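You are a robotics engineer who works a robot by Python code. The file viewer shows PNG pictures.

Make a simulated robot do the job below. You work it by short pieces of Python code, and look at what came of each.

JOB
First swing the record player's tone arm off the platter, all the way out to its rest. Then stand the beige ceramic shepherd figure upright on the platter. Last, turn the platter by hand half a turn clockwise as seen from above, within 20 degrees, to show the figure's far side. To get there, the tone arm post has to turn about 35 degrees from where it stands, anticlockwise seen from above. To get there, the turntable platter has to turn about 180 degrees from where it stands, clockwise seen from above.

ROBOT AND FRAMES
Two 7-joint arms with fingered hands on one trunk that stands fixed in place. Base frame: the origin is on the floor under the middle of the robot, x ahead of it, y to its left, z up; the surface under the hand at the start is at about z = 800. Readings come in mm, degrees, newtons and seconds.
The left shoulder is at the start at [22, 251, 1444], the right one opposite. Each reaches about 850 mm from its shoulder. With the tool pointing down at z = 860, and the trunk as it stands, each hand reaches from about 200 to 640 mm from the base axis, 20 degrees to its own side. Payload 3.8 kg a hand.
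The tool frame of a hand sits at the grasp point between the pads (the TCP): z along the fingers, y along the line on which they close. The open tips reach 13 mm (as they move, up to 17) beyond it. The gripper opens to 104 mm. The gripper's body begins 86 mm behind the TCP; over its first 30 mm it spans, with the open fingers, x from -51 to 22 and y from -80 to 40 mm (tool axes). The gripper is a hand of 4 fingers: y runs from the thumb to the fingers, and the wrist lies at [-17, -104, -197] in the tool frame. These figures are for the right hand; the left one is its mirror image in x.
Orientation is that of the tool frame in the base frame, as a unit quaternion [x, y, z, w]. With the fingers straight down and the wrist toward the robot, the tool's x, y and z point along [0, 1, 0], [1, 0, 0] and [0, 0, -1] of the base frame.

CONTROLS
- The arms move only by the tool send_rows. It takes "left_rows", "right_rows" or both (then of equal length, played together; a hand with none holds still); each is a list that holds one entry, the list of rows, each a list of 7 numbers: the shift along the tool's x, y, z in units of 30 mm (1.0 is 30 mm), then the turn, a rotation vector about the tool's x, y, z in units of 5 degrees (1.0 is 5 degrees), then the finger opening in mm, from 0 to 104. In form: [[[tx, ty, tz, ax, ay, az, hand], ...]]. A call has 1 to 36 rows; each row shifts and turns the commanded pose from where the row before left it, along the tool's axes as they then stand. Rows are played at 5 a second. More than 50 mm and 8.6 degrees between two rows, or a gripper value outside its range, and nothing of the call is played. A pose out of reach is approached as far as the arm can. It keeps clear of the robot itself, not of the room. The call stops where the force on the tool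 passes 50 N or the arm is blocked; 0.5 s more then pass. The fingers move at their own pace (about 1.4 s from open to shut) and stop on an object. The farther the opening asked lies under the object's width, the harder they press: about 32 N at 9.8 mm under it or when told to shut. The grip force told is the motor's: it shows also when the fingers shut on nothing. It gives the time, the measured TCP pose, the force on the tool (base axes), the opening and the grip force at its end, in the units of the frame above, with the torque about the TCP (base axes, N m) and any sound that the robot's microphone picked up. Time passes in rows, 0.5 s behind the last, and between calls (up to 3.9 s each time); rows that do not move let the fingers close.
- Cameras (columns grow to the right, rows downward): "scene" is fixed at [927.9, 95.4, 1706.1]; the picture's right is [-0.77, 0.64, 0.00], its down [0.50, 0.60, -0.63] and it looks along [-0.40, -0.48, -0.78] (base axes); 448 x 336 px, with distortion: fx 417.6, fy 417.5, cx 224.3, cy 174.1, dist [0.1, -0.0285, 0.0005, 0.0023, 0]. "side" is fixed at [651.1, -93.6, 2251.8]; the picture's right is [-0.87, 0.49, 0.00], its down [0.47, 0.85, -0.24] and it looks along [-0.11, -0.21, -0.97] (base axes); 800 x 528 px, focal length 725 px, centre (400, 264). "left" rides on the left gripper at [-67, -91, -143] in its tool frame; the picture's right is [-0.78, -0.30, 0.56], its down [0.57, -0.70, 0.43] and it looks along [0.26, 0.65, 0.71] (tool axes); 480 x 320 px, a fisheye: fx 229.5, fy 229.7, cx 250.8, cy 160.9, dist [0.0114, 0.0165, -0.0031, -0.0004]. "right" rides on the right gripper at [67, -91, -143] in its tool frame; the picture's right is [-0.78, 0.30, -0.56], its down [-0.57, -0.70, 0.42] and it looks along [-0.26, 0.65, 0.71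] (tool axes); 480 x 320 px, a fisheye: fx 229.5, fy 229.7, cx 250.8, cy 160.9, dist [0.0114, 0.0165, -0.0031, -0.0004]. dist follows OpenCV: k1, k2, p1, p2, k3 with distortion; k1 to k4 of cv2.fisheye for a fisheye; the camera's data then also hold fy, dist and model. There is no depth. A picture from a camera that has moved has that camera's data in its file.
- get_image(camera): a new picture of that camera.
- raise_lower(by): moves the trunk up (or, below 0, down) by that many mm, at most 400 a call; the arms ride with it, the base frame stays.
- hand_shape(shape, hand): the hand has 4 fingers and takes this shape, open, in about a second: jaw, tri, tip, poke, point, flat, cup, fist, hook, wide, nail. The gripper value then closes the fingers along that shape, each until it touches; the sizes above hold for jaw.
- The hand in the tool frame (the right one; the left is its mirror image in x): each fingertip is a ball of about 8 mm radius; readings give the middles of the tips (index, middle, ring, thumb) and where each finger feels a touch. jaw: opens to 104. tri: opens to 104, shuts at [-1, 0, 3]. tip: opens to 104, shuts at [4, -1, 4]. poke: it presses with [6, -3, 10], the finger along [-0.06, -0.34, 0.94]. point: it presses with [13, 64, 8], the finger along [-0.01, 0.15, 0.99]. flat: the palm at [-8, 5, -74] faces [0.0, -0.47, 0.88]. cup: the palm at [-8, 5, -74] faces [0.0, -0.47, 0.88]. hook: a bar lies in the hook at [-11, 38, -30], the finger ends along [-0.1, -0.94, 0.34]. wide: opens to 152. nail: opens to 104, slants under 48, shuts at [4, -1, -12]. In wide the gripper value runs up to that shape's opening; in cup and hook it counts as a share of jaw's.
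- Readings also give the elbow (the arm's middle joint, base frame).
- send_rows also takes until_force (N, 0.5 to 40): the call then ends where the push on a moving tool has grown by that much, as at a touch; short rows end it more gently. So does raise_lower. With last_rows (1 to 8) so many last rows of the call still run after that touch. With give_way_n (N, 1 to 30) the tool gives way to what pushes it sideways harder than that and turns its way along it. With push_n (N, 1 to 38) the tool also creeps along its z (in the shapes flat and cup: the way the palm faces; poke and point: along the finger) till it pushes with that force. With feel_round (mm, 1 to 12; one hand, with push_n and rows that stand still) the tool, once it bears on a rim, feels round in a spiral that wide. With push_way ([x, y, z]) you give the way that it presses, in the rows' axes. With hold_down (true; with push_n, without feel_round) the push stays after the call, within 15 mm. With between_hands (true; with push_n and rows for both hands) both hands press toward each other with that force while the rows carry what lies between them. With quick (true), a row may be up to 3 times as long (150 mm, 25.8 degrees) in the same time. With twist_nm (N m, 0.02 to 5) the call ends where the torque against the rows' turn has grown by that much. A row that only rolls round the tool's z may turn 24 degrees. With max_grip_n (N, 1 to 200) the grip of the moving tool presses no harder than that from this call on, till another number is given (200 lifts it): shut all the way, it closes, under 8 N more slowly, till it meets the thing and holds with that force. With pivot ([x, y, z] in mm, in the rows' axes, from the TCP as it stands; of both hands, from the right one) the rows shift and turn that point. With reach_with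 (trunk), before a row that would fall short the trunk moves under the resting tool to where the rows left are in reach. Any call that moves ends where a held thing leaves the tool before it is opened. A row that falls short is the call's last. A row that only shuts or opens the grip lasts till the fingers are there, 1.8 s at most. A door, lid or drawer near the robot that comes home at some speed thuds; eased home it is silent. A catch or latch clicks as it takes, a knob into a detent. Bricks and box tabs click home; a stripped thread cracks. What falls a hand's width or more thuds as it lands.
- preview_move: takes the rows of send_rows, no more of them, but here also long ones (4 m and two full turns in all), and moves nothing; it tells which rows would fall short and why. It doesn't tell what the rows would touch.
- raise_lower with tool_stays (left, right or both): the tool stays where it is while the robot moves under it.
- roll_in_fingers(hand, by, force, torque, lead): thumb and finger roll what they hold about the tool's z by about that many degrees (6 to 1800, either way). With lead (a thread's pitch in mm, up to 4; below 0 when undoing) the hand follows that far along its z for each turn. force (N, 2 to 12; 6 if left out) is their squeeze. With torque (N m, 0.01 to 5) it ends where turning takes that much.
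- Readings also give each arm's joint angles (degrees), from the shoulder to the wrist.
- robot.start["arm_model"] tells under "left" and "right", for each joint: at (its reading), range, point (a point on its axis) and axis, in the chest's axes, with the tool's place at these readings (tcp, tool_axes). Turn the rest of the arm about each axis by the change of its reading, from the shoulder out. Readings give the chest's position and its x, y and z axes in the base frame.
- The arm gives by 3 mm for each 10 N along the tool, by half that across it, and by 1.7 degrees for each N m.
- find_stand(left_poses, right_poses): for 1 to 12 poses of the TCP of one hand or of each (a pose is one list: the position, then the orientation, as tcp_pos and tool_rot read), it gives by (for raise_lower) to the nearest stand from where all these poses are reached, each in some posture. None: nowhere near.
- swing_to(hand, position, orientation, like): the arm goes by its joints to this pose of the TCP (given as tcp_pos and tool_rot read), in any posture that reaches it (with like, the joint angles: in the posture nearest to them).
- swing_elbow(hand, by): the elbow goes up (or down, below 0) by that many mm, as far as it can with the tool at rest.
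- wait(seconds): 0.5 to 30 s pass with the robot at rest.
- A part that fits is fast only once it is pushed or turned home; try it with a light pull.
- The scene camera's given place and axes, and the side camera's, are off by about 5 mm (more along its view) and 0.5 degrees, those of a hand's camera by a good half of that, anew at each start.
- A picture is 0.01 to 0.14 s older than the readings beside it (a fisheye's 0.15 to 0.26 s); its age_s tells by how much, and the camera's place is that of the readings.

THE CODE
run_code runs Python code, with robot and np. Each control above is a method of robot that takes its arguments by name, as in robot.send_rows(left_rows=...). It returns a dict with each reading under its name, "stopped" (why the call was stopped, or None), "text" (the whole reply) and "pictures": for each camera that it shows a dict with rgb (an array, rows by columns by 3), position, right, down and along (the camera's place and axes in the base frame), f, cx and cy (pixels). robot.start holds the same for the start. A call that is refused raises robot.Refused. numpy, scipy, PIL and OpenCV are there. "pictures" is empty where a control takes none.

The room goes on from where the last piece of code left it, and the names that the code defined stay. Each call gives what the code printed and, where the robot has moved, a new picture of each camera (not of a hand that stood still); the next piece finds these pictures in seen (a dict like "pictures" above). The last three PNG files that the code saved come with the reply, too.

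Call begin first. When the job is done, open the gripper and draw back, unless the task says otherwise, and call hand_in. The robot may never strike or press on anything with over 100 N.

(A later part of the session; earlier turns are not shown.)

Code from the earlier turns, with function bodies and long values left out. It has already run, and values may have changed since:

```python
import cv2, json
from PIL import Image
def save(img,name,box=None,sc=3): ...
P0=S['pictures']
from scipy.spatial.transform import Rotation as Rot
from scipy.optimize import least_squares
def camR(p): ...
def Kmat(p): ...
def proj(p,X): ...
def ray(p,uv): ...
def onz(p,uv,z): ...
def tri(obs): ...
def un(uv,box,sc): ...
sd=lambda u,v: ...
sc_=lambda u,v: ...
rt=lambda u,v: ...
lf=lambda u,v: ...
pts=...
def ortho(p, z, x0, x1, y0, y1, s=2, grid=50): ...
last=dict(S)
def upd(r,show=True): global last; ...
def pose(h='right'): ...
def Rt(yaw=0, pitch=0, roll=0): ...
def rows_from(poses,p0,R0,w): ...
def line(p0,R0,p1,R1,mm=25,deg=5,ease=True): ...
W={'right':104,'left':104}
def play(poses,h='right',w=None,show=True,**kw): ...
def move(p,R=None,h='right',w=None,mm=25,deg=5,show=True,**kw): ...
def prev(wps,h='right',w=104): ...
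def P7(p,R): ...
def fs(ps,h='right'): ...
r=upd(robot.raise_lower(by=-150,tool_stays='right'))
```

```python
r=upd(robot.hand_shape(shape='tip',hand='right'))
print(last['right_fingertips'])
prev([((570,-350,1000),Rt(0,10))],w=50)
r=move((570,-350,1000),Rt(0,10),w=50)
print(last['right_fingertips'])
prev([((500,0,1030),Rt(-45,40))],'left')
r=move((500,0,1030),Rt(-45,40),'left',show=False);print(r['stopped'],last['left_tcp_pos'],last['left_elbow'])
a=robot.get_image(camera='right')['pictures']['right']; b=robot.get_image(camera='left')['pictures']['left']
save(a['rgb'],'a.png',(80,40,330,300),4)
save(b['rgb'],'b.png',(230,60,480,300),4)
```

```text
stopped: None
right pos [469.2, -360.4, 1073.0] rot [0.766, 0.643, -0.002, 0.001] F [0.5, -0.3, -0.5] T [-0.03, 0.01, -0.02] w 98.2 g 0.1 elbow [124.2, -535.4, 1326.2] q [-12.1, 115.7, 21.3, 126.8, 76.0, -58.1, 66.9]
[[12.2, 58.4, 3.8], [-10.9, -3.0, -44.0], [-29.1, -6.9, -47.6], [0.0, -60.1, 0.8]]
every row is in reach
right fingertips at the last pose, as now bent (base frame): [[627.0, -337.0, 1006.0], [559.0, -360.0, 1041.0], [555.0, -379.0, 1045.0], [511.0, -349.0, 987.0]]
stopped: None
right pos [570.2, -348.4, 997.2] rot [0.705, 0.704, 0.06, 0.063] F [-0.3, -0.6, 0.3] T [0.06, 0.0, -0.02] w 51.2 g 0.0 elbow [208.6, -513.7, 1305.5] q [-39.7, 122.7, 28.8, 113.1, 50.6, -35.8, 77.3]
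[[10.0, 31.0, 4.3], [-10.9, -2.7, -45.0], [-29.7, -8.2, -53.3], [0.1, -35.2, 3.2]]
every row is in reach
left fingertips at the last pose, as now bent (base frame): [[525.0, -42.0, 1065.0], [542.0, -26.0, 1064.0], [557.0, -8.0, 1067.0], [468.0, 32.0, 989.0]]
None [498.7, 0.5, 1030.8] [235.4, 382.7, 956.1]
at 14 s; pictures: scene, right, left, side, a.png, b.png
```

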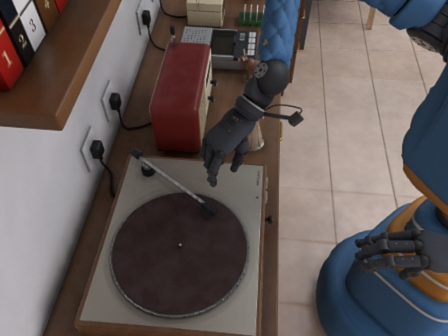

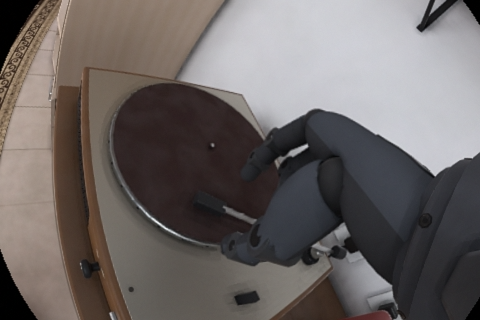

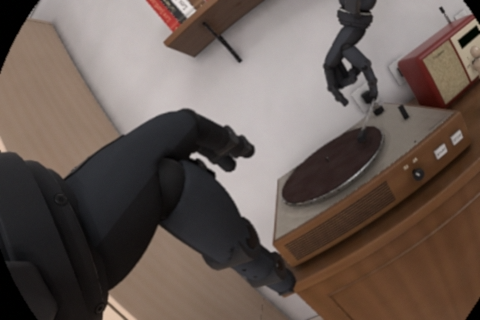

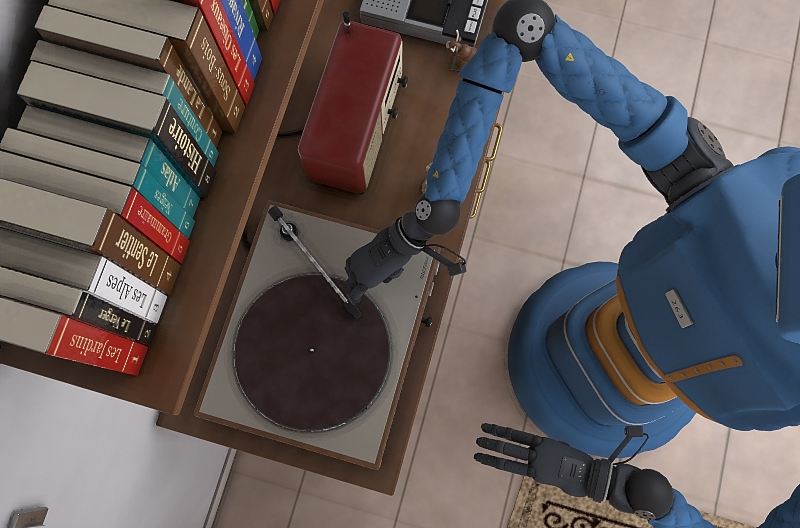

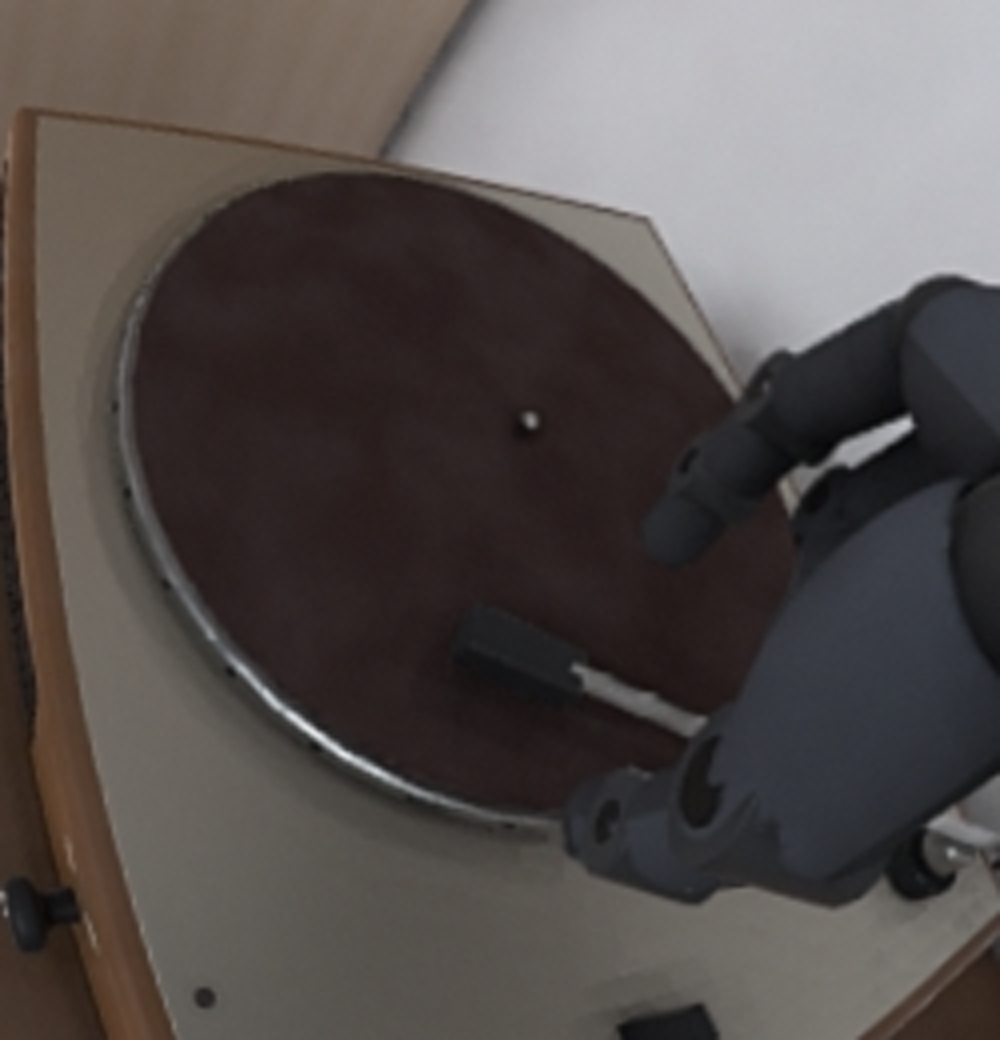

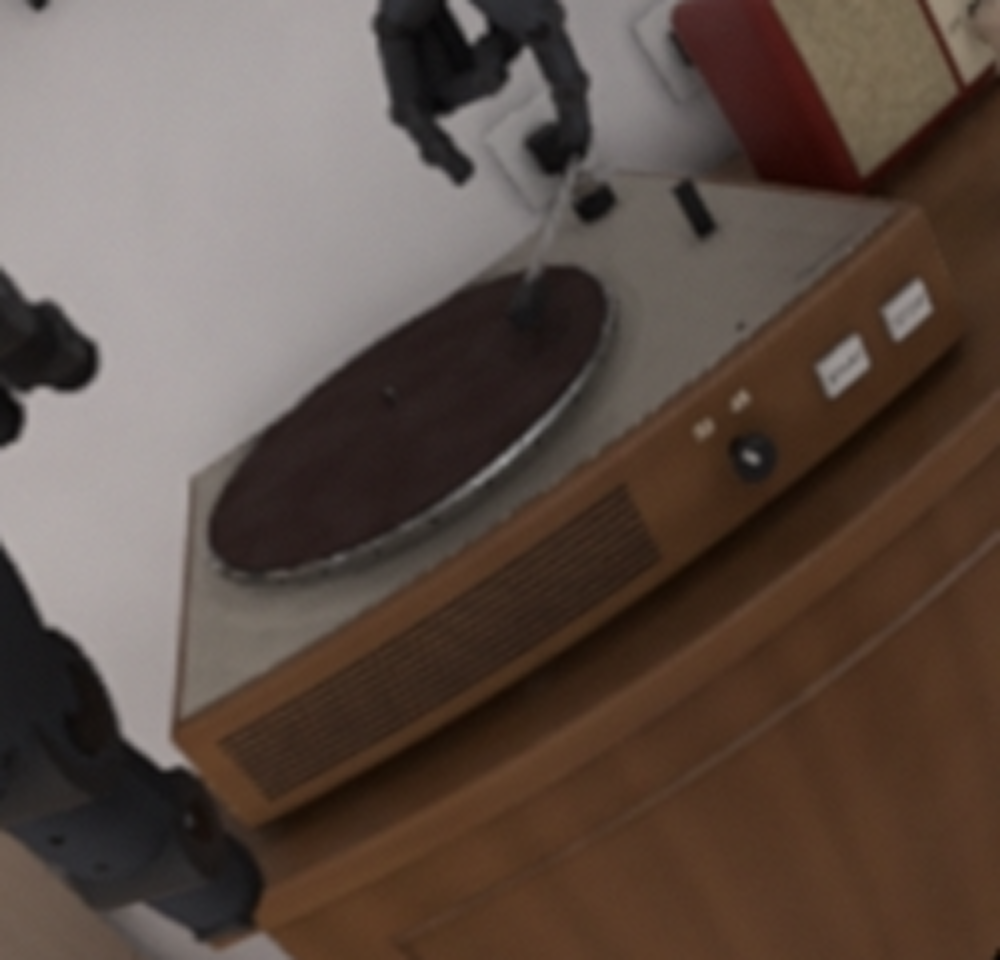

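```python
A1,B1=a,b
ra=lambda u,v:(A1,un((u,v),(80,40),4))
lb=lambda u,v:(B1,un((u,v),(230,60),4))
def tipsw(h='right'):
    p,R=pose(h); return p+R.apply(np.array(last[h+'_fingertips']))
print(tipsw())
def mark(p,X,box,sc,name):
    img=p['rgb'][box[1]:box[3],box[0]:box[2]]
    im=cv2.resize(img,None,fx=sc,fy=sc,interpolation=cv2.INTER_CUBIC)
    im=(255*(im/255.)**0.65).astype(np.uint8)
    for uv in proj(p,X) if len(X) else []:
        c=((uv-np.array(box[:2])+.5)*sc-.5).round().astype(int); cv2.circle(im,(int(c[0]),int(c[1])),2,(0,255,0),-1)
    Image.fromarray(im).save(name)
for k,o in {'spindle':pts['spindle'][:2]+[ra(529,420),lb(389,391)],'dot':pts['dot']+[ra(204,997),lb(741,326)],'tubeend':pts['tubeend']+[ra(578,677),lb(531,279)],
 'dot_h':[ra(204,997),lb(741,326),rt(293,490)],'sp_h':[ra(529,420),lb(389,391),lf(380,97)]}.items():
    print(k,*tri(o))
mark(A1,tipsw(),(170,150,290,320),7,'a.png')
mark(B1,tipsw(),(320,70,430,170),9,'b.png')
mark(P0['scene'],[],(120,140,240,230),9,'c.png')
```

```text
[[ 601.4 -339.   998.4]
 [ 558.5 -359.4 1042.2]
 [ 553.3 -378.5 1049.5]
 [ 536.5 -348.4  988.5]]
spindle [ 715.2 -315.1  902.3] [ 0.6  0.1 -1.1 -1.1 -0.3  0.  -0.6  0.8]
dot [ 493.1 -311.8  881. ] [ 0.5  0.4 -2.  -0.2 -0.1  0.3 -0.6  0.6 -1.  -0.1]
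tubeend [ 614.4 -360.8  919.4] [ 0.4 -0.7 -1.1 -1.1 -0.3  0.  -0.5 -0.3 -0.5  0.7]
dot_h [ 493.6 -312.2  880.2] [-0.2  0.4 -1.   0.2  0.   0.4]
sp_h [ 711.6 -314.6  904.7] [-0.6  0.3 -0.1 -0.1 -0.1 -0.9]
at 14 s; pictures: a.png, b.png, c.png
```

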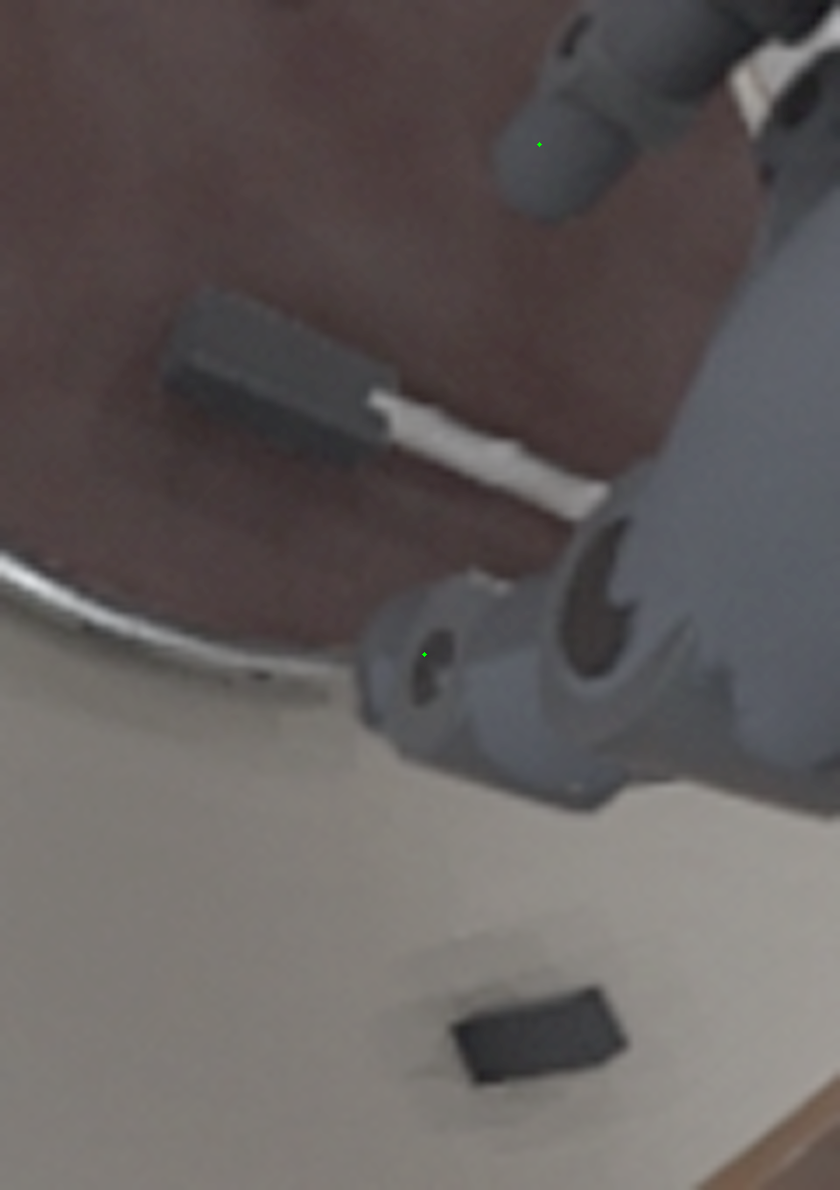

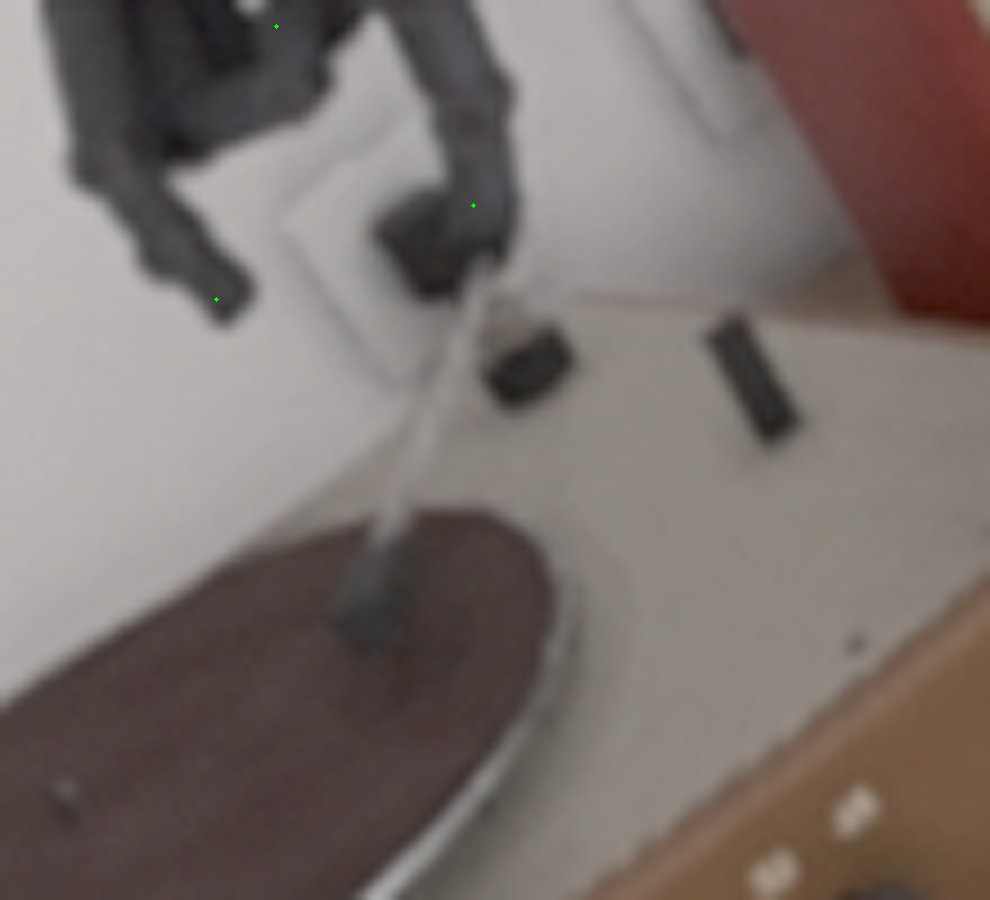

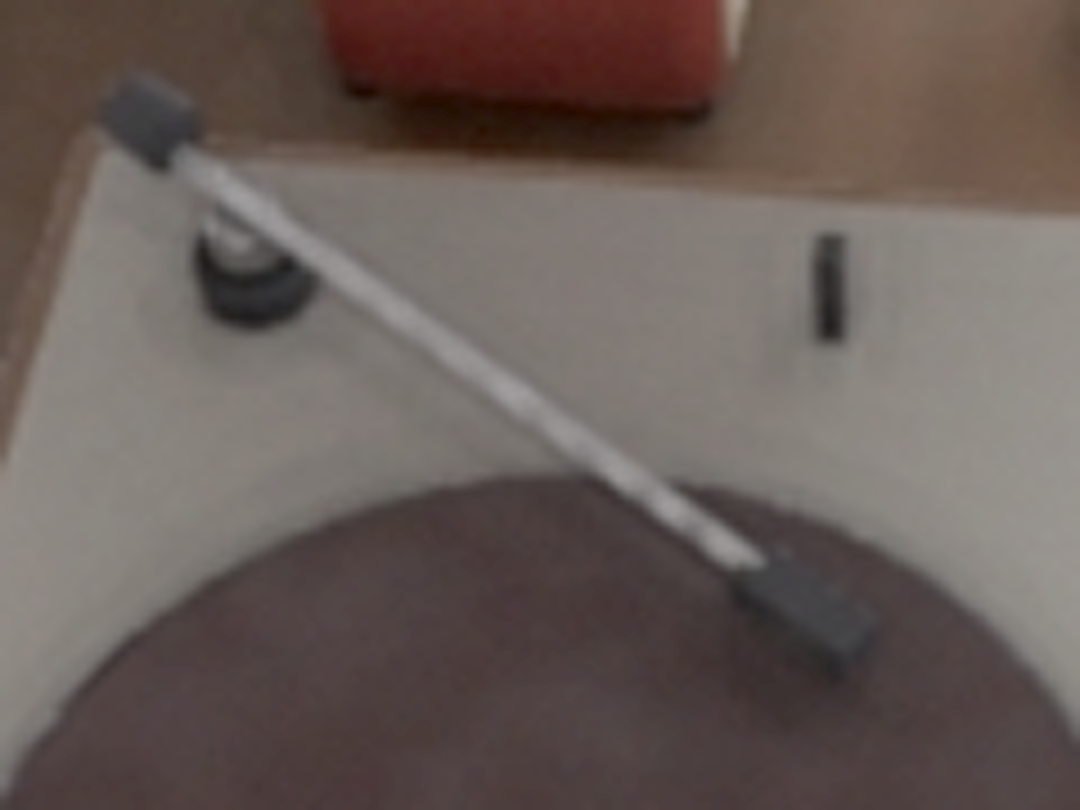

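```python
ra7=lambda u,v:(A1,un((u,v),(170,150),7))
lb9=lambda u,v:(B1,un((u,v),(320,70),9))
sc9=lambda u,v:(P0['scene'],un((u,v),(120,140),9))
for k,o in {'head top near front':[ra7(172,345),sc9(880,625),sd(547,552)],
 'head top far front':[ra7(213,290),sc9(840,662),sd(528,569)],
 'head top near back':[ra7(372,448),sc9(785,548),sd(512,508)],
 'rest top':[ra7(608,1018),lb9(728,325),sc9(830,248)],
 'rest foot':[ra7(470,1050),lb9(780,432),sc9(830,332)],
 'post base':[lb9(528,368),sc9(254,275),sd(326,303)],
 'cw':[sc9(150,118),sd(286,249),lb9(450,262)],
 'tube-cw':[sc9(180,158),sd(301,270)]}.items():
    print(k,*tri(o))
rimA=[(133,380),(150,500),(230,650),(350,748),(480,803),(160,270),(250,192),(350,172),(480,196),(600,262),(700,355)]
for z in (885,890,895,900):
    Q=np.array([onz(*ra(*q),z) for q in rimA])
    r=least_squares(lambda c:np.hypot(Q[:,0]-c[0],Q[:,1]-c[1])-c[2],[715,-315,150]);print(z,r.x,r.fun)
    Q=np.array([onz(*lb(*q),z) for q in [(209,530),(260,572),(350,552),(450,494),(550,404),(607,310),(560,267),(470,290),(350,365),(260,440)]])
    r=least_squares(lambda c:np.hypot(Q[:,0]-c[0],Q[:,1]-c[1])-c[2],[715,-315,150]);print(z,r.x,r.fun)
```

```text
head top near front [ 602.4 -324.4  920.5] [-0.1  0.2 -1.  -0.9  0.4  0.9]
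head top far front [ 617.1 -325.   918.8] [-1.6 -0.5 -1.7 -1.3 -0.3 -1. ]
head top near back [ 606.9 -360.8  919.7] [-0.8 -0.2 -1.9 -1.2  0.7  0.1]
rest top [ 534.6 -430.6  915.7] [-0.8  1.  -1.9 -0.3 -1.2 -0.2]
rest foot [ 533.4 -428.8  881.5] [-0.1  0.2 -0.6  0.6 -0.  -0.7]
post base [ 648.1 -546.7  885.8] [-0.2  0.7 -0.5 -0.8  0.4  0.2]
cw [ 656.  -576.2  927.1] [-0.7  0.6 -0.3  1.1  1.8 -2.2]
tube-cw [ 653.  -562.9  922.1] [ 0.3  0.  -0.2 -0. ]
885 [ 723.8 -316.2  148.6] [-2.  -1.5  1.2  0.6  0.5  0.1  0.8  0.9  0.8 -0.8 -0.6]
885 [ 729.2 -329.7  150. ] [-1.6 -0.3  2.8 -0.4 -3.1  1.   0.4  2.6 -5.6  4.2]
890 [ 718.2 -315.5  145.5] [-2.  -1.4  1.2  0.6  0.5  0.1  0.8  0.9  0.8 -0.8 -0.6]
890 [ 719.2 -319.6  146.2] [-1.6 -0.3  2.7 -0.4 -3.1  1.   0.4  2.5 -5.4  4.1]
895 [ 712.5 -314.9  142.3] [-2.  -1.4  1.2  0.6  0.5  0.1  0.8  0.9  0.7 -0.8 -0.6]
895 [ 709.2 -309.4  142.4] [-1.5 -0.3  2.6 -0.4 -3.   1.   0.4  2.4 -5.3  4. ]
900 [ 706.9 -314.2  139.2] [-1.9 -1.4  1.1  0.5  0.5  0.1  0.8  0.8  0.7 -0.8 -0.6]
900 [ 699.2 -299.3  138.6] [-1.5 -0.3  2.6 -0.4 -2.9  1.   0.4  2.4 -5.2  3.9]
at 14 s; pictures: none, as the robot has not moved
```

```python
PIV=np.array([647.5,-546.,0]); HEAD=np.array([612.,-343.,915.5])
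pin=np.array([4,-1,4.])
Rg=Rt(10,0)
pg=HEAD-Rg.apply(pin)
def about(c,ang,p,R):
    Q=Rot.from_euler('z',ang,degrees=True); c=np.array([c[0],c[1],0.]); return (c+Q.apply(p-c),Q*R)
prev([(pg+[0,0,35],Rg),(pg,Rg)]+[about(PIV,a,pg,Rg) for a in (10,20,30,37)],w=45)
r=move(pg+[0,0,35],Rg,w=45,mm=15,deg=4)
print(tipsw())
a=robot.get_image(camera='right')['pictures']['right']; b=robot.get_image(camera='left')['pictures']['left']
mark(a,[HEAD],(170,150,290,320),6,'a.png')
mark(b,[HEAD],(320,70,430,170),8,'b.png')
```

```text
every row is in reach
right fingertips at the last pose, as now bent (base frame): [[514.0, -378.0, 917.0], [507.0, -417.0, 967.0], [518.0, -433.0, 975.0], [478.0, -432.0, 918.0]]
stopped: None
right pos [614.3, -346.8, 956.4] rot [0.642, 0.767, -0.002, -0.003] F [-0.4, 0.1, 0.1] T [0.02, 0.01, 0.02] w 43.4 g 0.0 elbow [267.5, -465.7, 1307.8] q [-49.1, 135.9, 27.2, 91.9, 94.7, -22.1, 34.2]
[[ 640.8 -333.   951. ]
 [ 613.1 -357.9 1002.7]
 [ 612.8 -377.3 1010.8]
 [ 583.2 -352.3  953.5]]
at 16 s; pictures: scene, right, side, a.png, b.png
```

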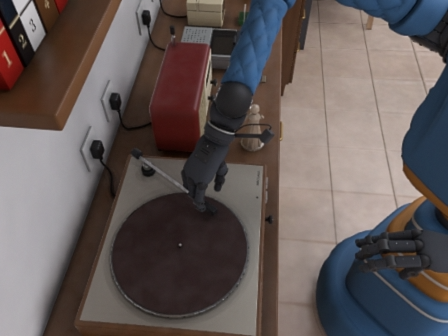

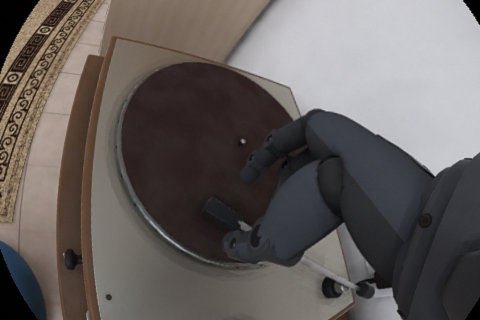

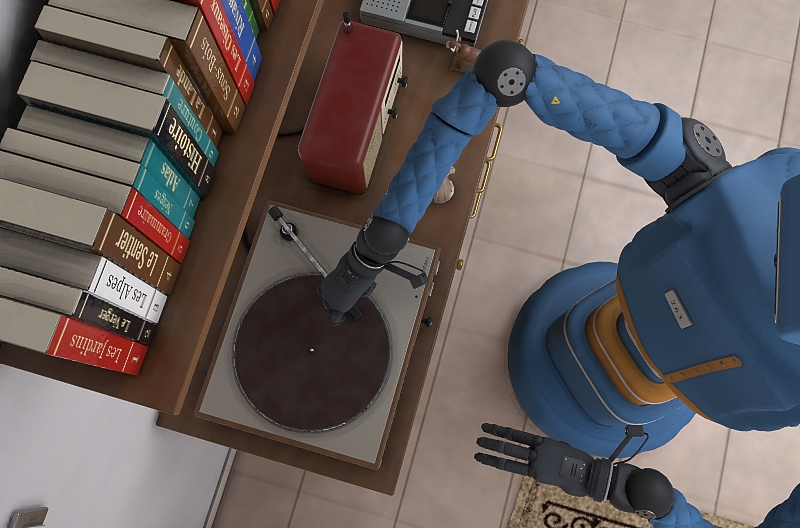

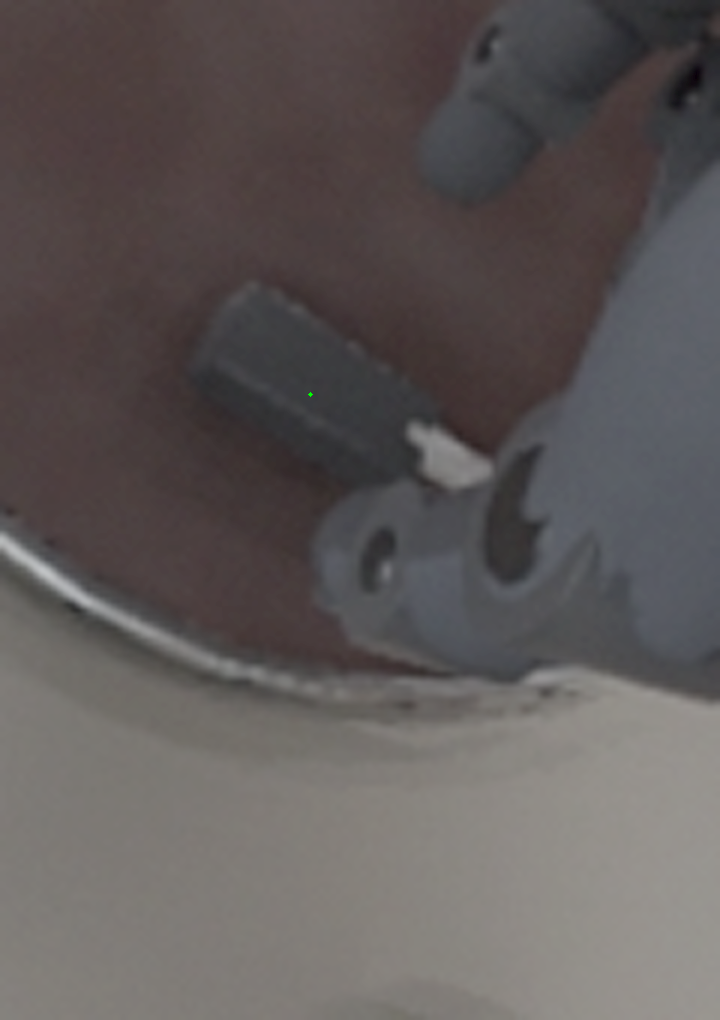

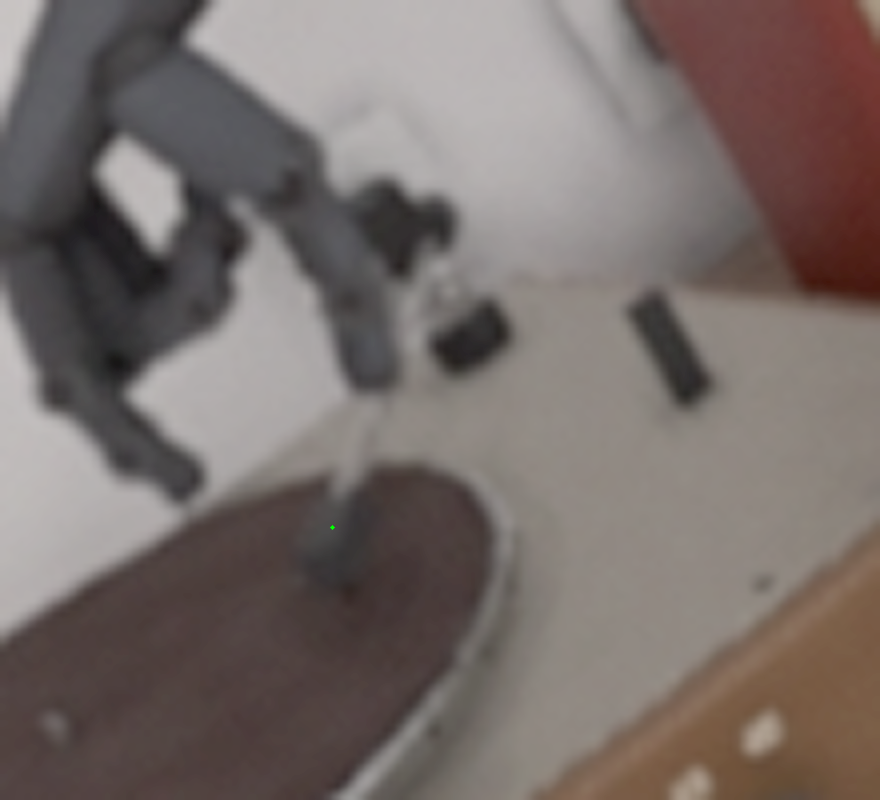

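```python
r=move(pg+[0,0,-1],Rg,w=36,mm=5,until_force=3)
print(tipsw())
a=robot.get_image(camera='right')['pictures']['right']; b=robot.get_image(camera='left')['pictures']['left']
mark(a,[HEAD],(170,150,290,290),6,'a.png')
mark(b,[HEAD],(320,70,430,170),8,'b.png')
```

```text
stopped: None
right pos [612.9, -346.4, 918.1] rot [0.642, 0.767, 0.003, 0.002] F [-0.6, 0.2, -0.4] T [0.02, -0.03, -0.03] w 36.8 g 0.1 elbow [279.8, -459.6, 1295.5] q [-53.3, 137.7, 24.8, 91.2, 85.4, -16.2, 44.0]
[[ 635.6 -333.2  915.5]
 [ 611.  -357.5  964.4]
 [ 610.7 -377.   972.4]
 [ 586.  -352.2  914.6]]
at 18 s; pictures: scene, right, side, a.png, b.png
```

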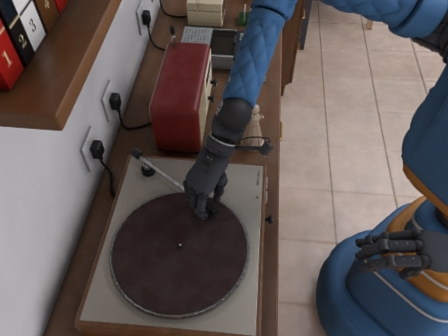

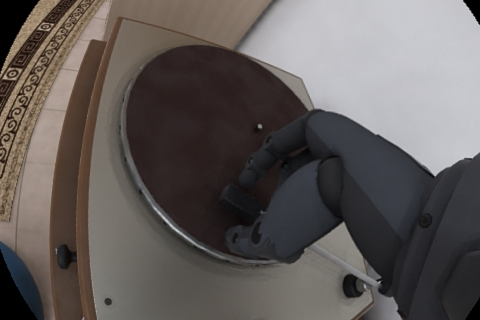

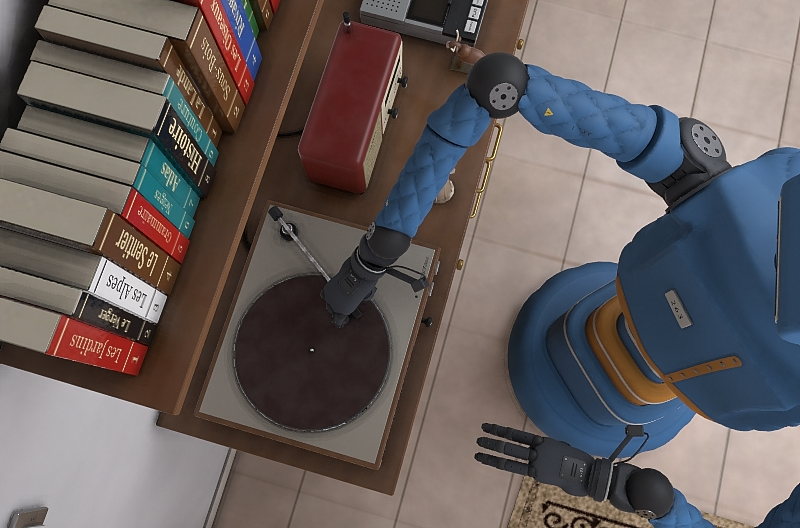

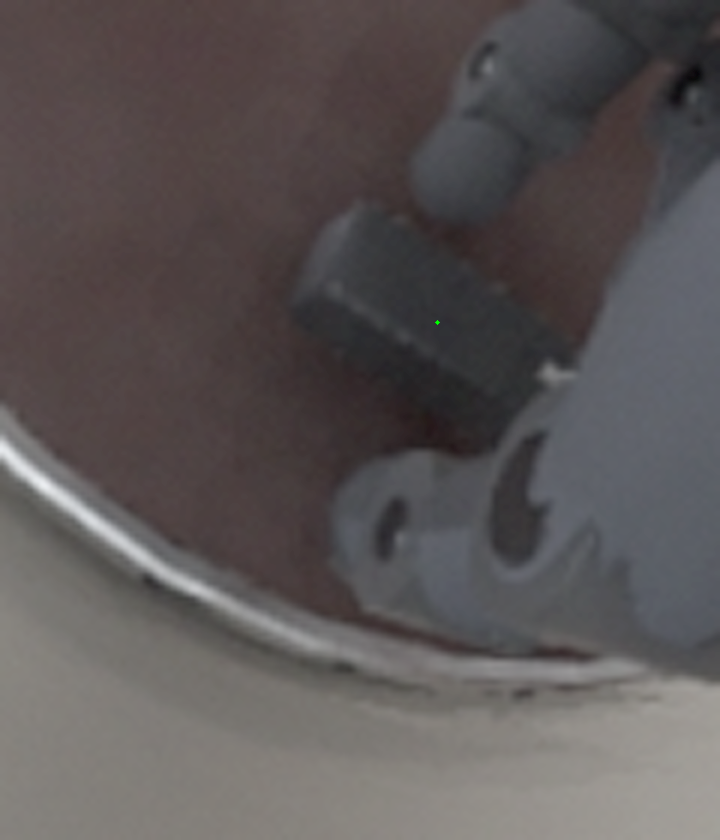

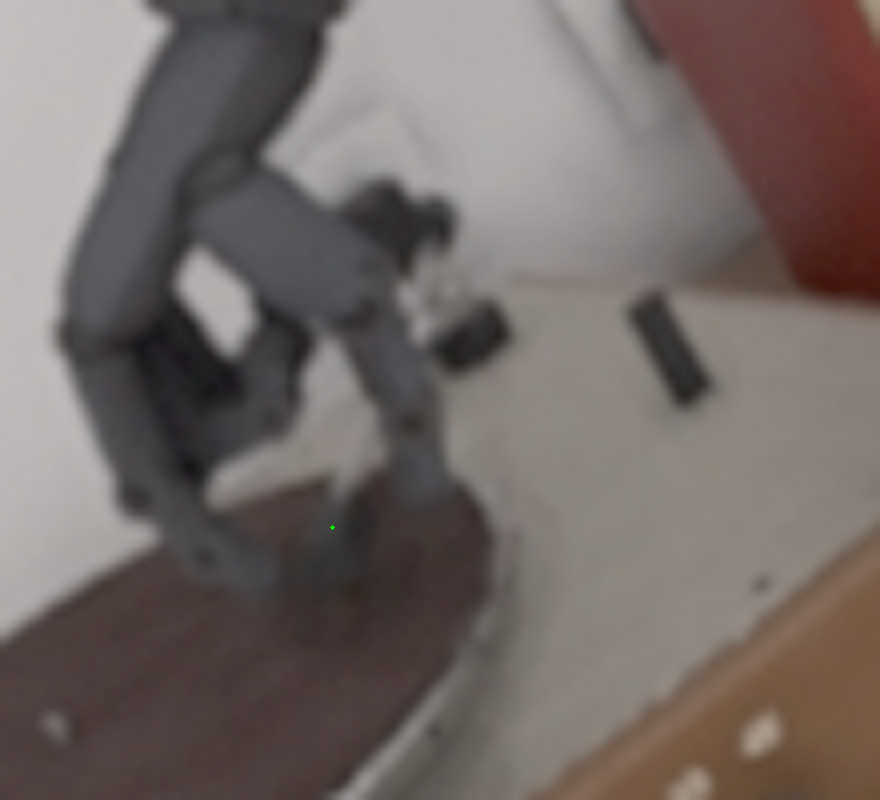

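```python
def still(n,h='right',w=None,**kw):
    if w is None: w=W[h]
    W[h]=w
    return robot.send_rows(**{h+'_rows':[[[0,0,0,0,0,0,w]]*n]},**kw)
def rtext(r): print('\n'.join(l for l in r['text'].split('\n') if not l.startswith(('left_','chest','trunk'))))
r=upd(still(6,w=0,max_grip_n=4),False); rtext(r)
print(tipsw())
a=robot.get_image(camera='right')['pictures']['right']; b=robot.get_image(camera='left')['pictures']['left']
mark(a,[HEAD],(170,150,290,290),6,'a.png')
```

```text
time_s: 19.9
right_tcp_pos: [613.0, -346.3, 918.4]
right_tool_rot: [0.642, 0.767, 0.003, 0.002]
right_contact_force: [-0.1, 0.3, 1.0]
right_mean force: [-0.23, 0.18, -0.05]
right_wrist_torque: [-0.01, -0.02, -0.01]
right_width: 12.5
right_gripper_force: 4.5
right_shape: tip
right_fingertips: [[7.9, 14.8, 3.5], [-11.0, -2.6, -52.3], [-29.7, -6.5, -61.2], [0.7, -14.3, 2.6]]
right_touch: [[8.6, 9.3, 3.9], -, -, [-0.3, -7.1, 3.0]]
right_joint angles: [-53.3, 137.7, 24.8, 91.2, 85.2, -16.2, 44.2]
right_elbow: [280.4, -459.4, 1293.5]
right joints allow a turn about the tool's z of: [0.0, 0.0]
[[ 626.2 -335.9  915. ]
 [ 612.  -357.7  970.7]
 [ 611.4 -376.8  979.5]
 [ 598.8 -348.1  915.7]]
at 20 s; pictures: scene, right, side, a.png
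```

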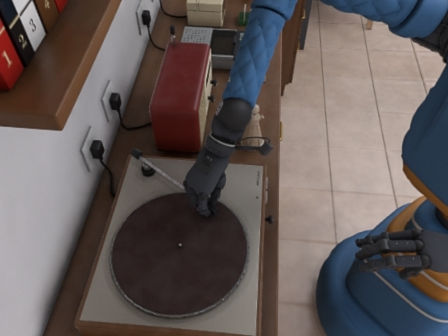

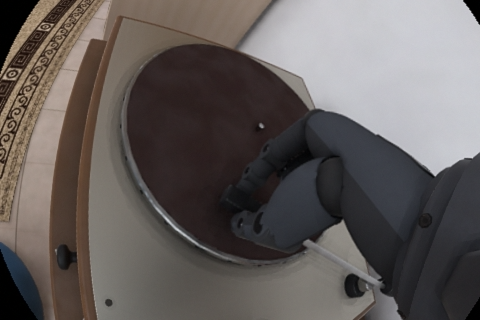

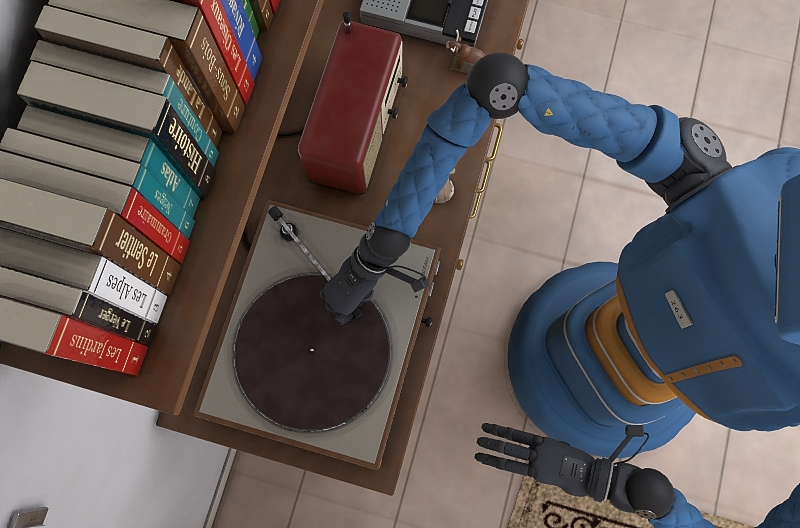

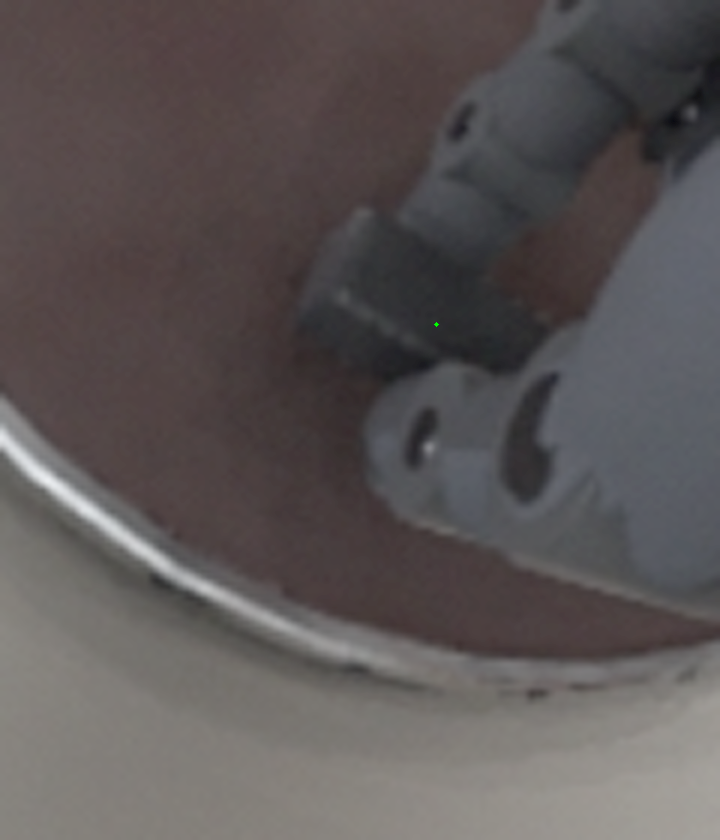

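```python
pG,RG=pose()
r=play([about(PIV,a,pG,RG) for a in np.arange(1,15.1,1)],until_force=5,show=False); rtext(r)
r=upd(robot.wait(seconds=0.6),False); rtext(r)
a=robot.get_image(camera='right')['pictures']['right']; b=robot.get_image(camera='left')['pictures']['left']
mark(a,[],(170,150,290,290),6,'a.png')
mark(b,[],(320,70,430,170),8,'b.png')
```

```text
time_s: 23.8
right_tcp_pos: [563.2, -362.9, 917.1]
right_tool_rot: [0.536, 0.844, 0.005, 0.0]
right_contact_force: [0.5, -1.7, -0.3]
right_wrist_torque: [-0.01, 0.02, -0.02]
right_width: 11.4
right_gripper_force: 3.8
right_shape: tip
right_fingertips: [[7.9, 14.8, 3.5], [-10.9, -2.7, -54.1], [-30.6, -6.7, -61.5], [0.7, -14.3, 2.6]]
right_touch: [[7.7, 9.2, 3.7], -, -, [-0.2, -7.5, 3.3]]
right_joint angles: [-52.9, 122.6, 31.4, 97.2, 102.2, -20.5, 4.0]
right_elbow: [230.4, -514.9, 1266.5]
right joints allow a turn about the tool's z of: [0.0, 0.0]
time_s: 24.4
right_tcp_pos: [563.2, -362.8, 917.2]
right_tool_rot: [0.536, 0.844, 0.005, 0.0]
right_contact_force: [0.6, -3.5, -0.8]
right_mean force: [0.87, -2.03, -0.11]
right_wrist_torque: [-0.01, -0.01, -0.01]
right_width: 11.3
right_gripper_force: 3.9
right_shape: tip
right_fingertips: [[7.9, 14.8, 3.5], [-10.9, -2.7, -54.1], [-30.6, -6.7, -61.5], [0.7, -14.3, 2.6]]
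right_touch: [[8.4, 9.5, 3.3], -, -, [-0.1, -6.6, 3.3]]
right_joint angles: [-52.8, 122.7, 31.4, 97.2, 102.2, -20.5, 4.1]
right_elbow: [230.4, -514.9, 1266.5]
at 24 s; pictures: scene, right, side, a.png, b.png
```

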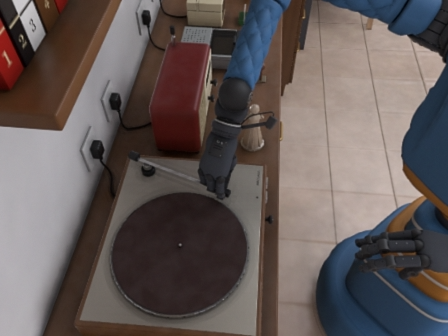

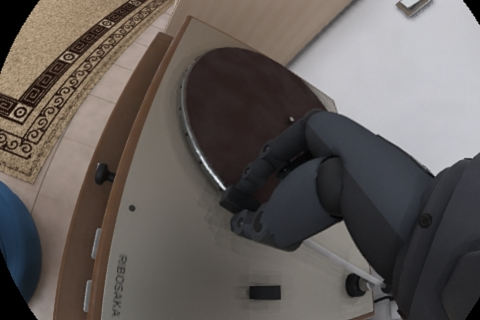

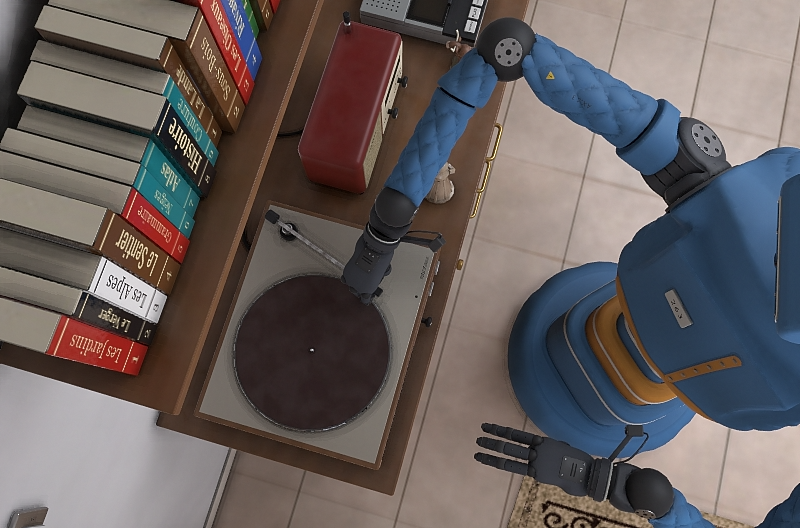

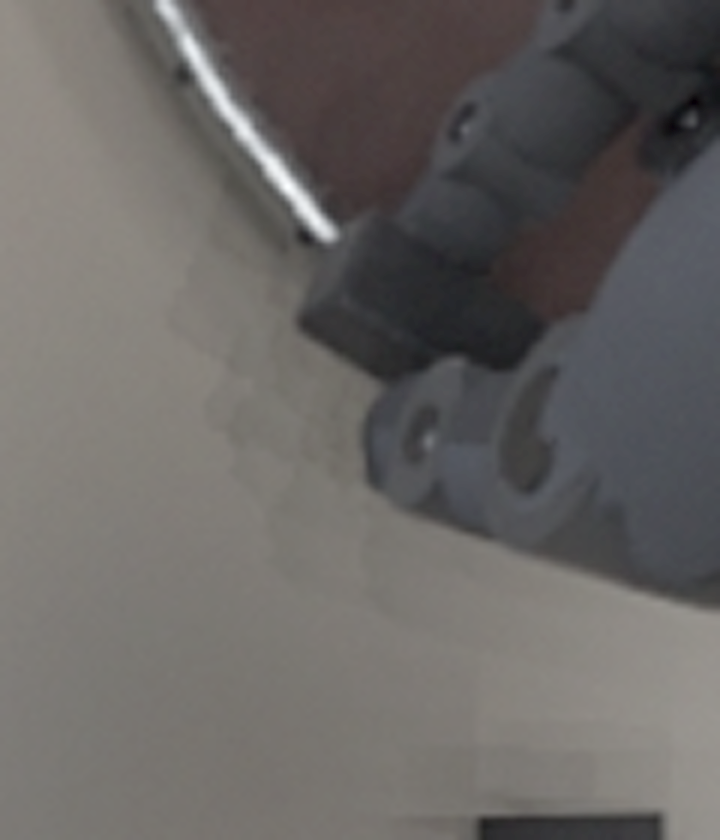

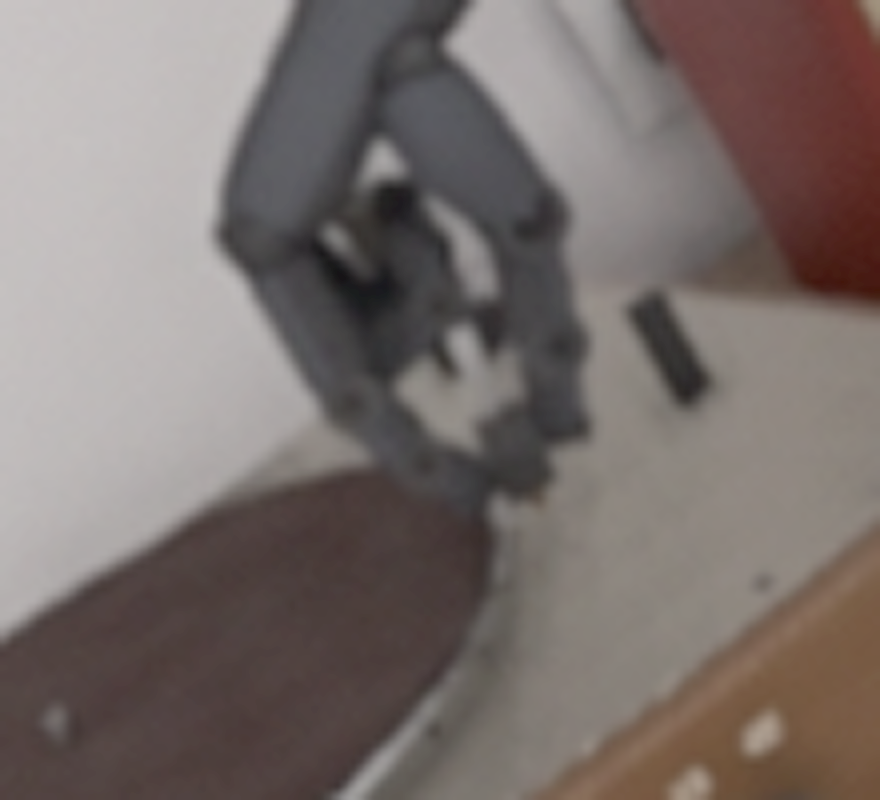

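```python
def armpose(a,dr=0,dz=0):
    p,R=about(PIV,a,pG,RG); u=(p-PIV)*[1,1,0]; u/=np.linalg.norm(u); return p+u*dr+[0,0,dz],R
r=play([armpose(a,-0.03*(a-15)-0.4,min(1,(a-15)*0.2)) for a in np.arange(16,30.1,1)],until_force=5,show=False)
print(r['stopped'])
r=upd(robot.wait(seconds=0.6),False); rtext(r)
a=robot.get_image(camera='right')['pictures']['right']; b=robot.get_image(camera='left')['pictures']['left']
mark(a,[],(200,160,400,320),5,'a.png')
mark(b,[],(340,70,450,170),8,'b.png')
```

```text
None
time_s: 28.5
right_tcp_pos: [518.9, -389.4, 920.3]
right_tool_rot: [0.424, 0.906, 0.0, 0.003]
right_contact_force: [2.5, -2.9, -0.6]
right_mean force: [2.61, -3.17, 0.06]
right_wrist_torque: [-0.03, -0.01, -0.04]
right_width: 11.3
right_gripper_force: 4.0
right_shape: tip
right_fingertips: [[7.9, 14.8, 3.5], [-10.9, -2.7, -54.1], [-30.6, -6.7, -61.5], [-0.5, -13.6, 3.6]]
right_touch: [[8.7, 7.6, 4.8], -, -, [-1.2, -7.0, 3.0]]
right_joint angles: [-50.9, 112.5, 33.0, 98.3, 120.9, -29.1, -33.3]
right_elbow: [186.3, -545.6, 1247.3]
at 28 s; pictures: scene, right, side, a.png, b.png
```

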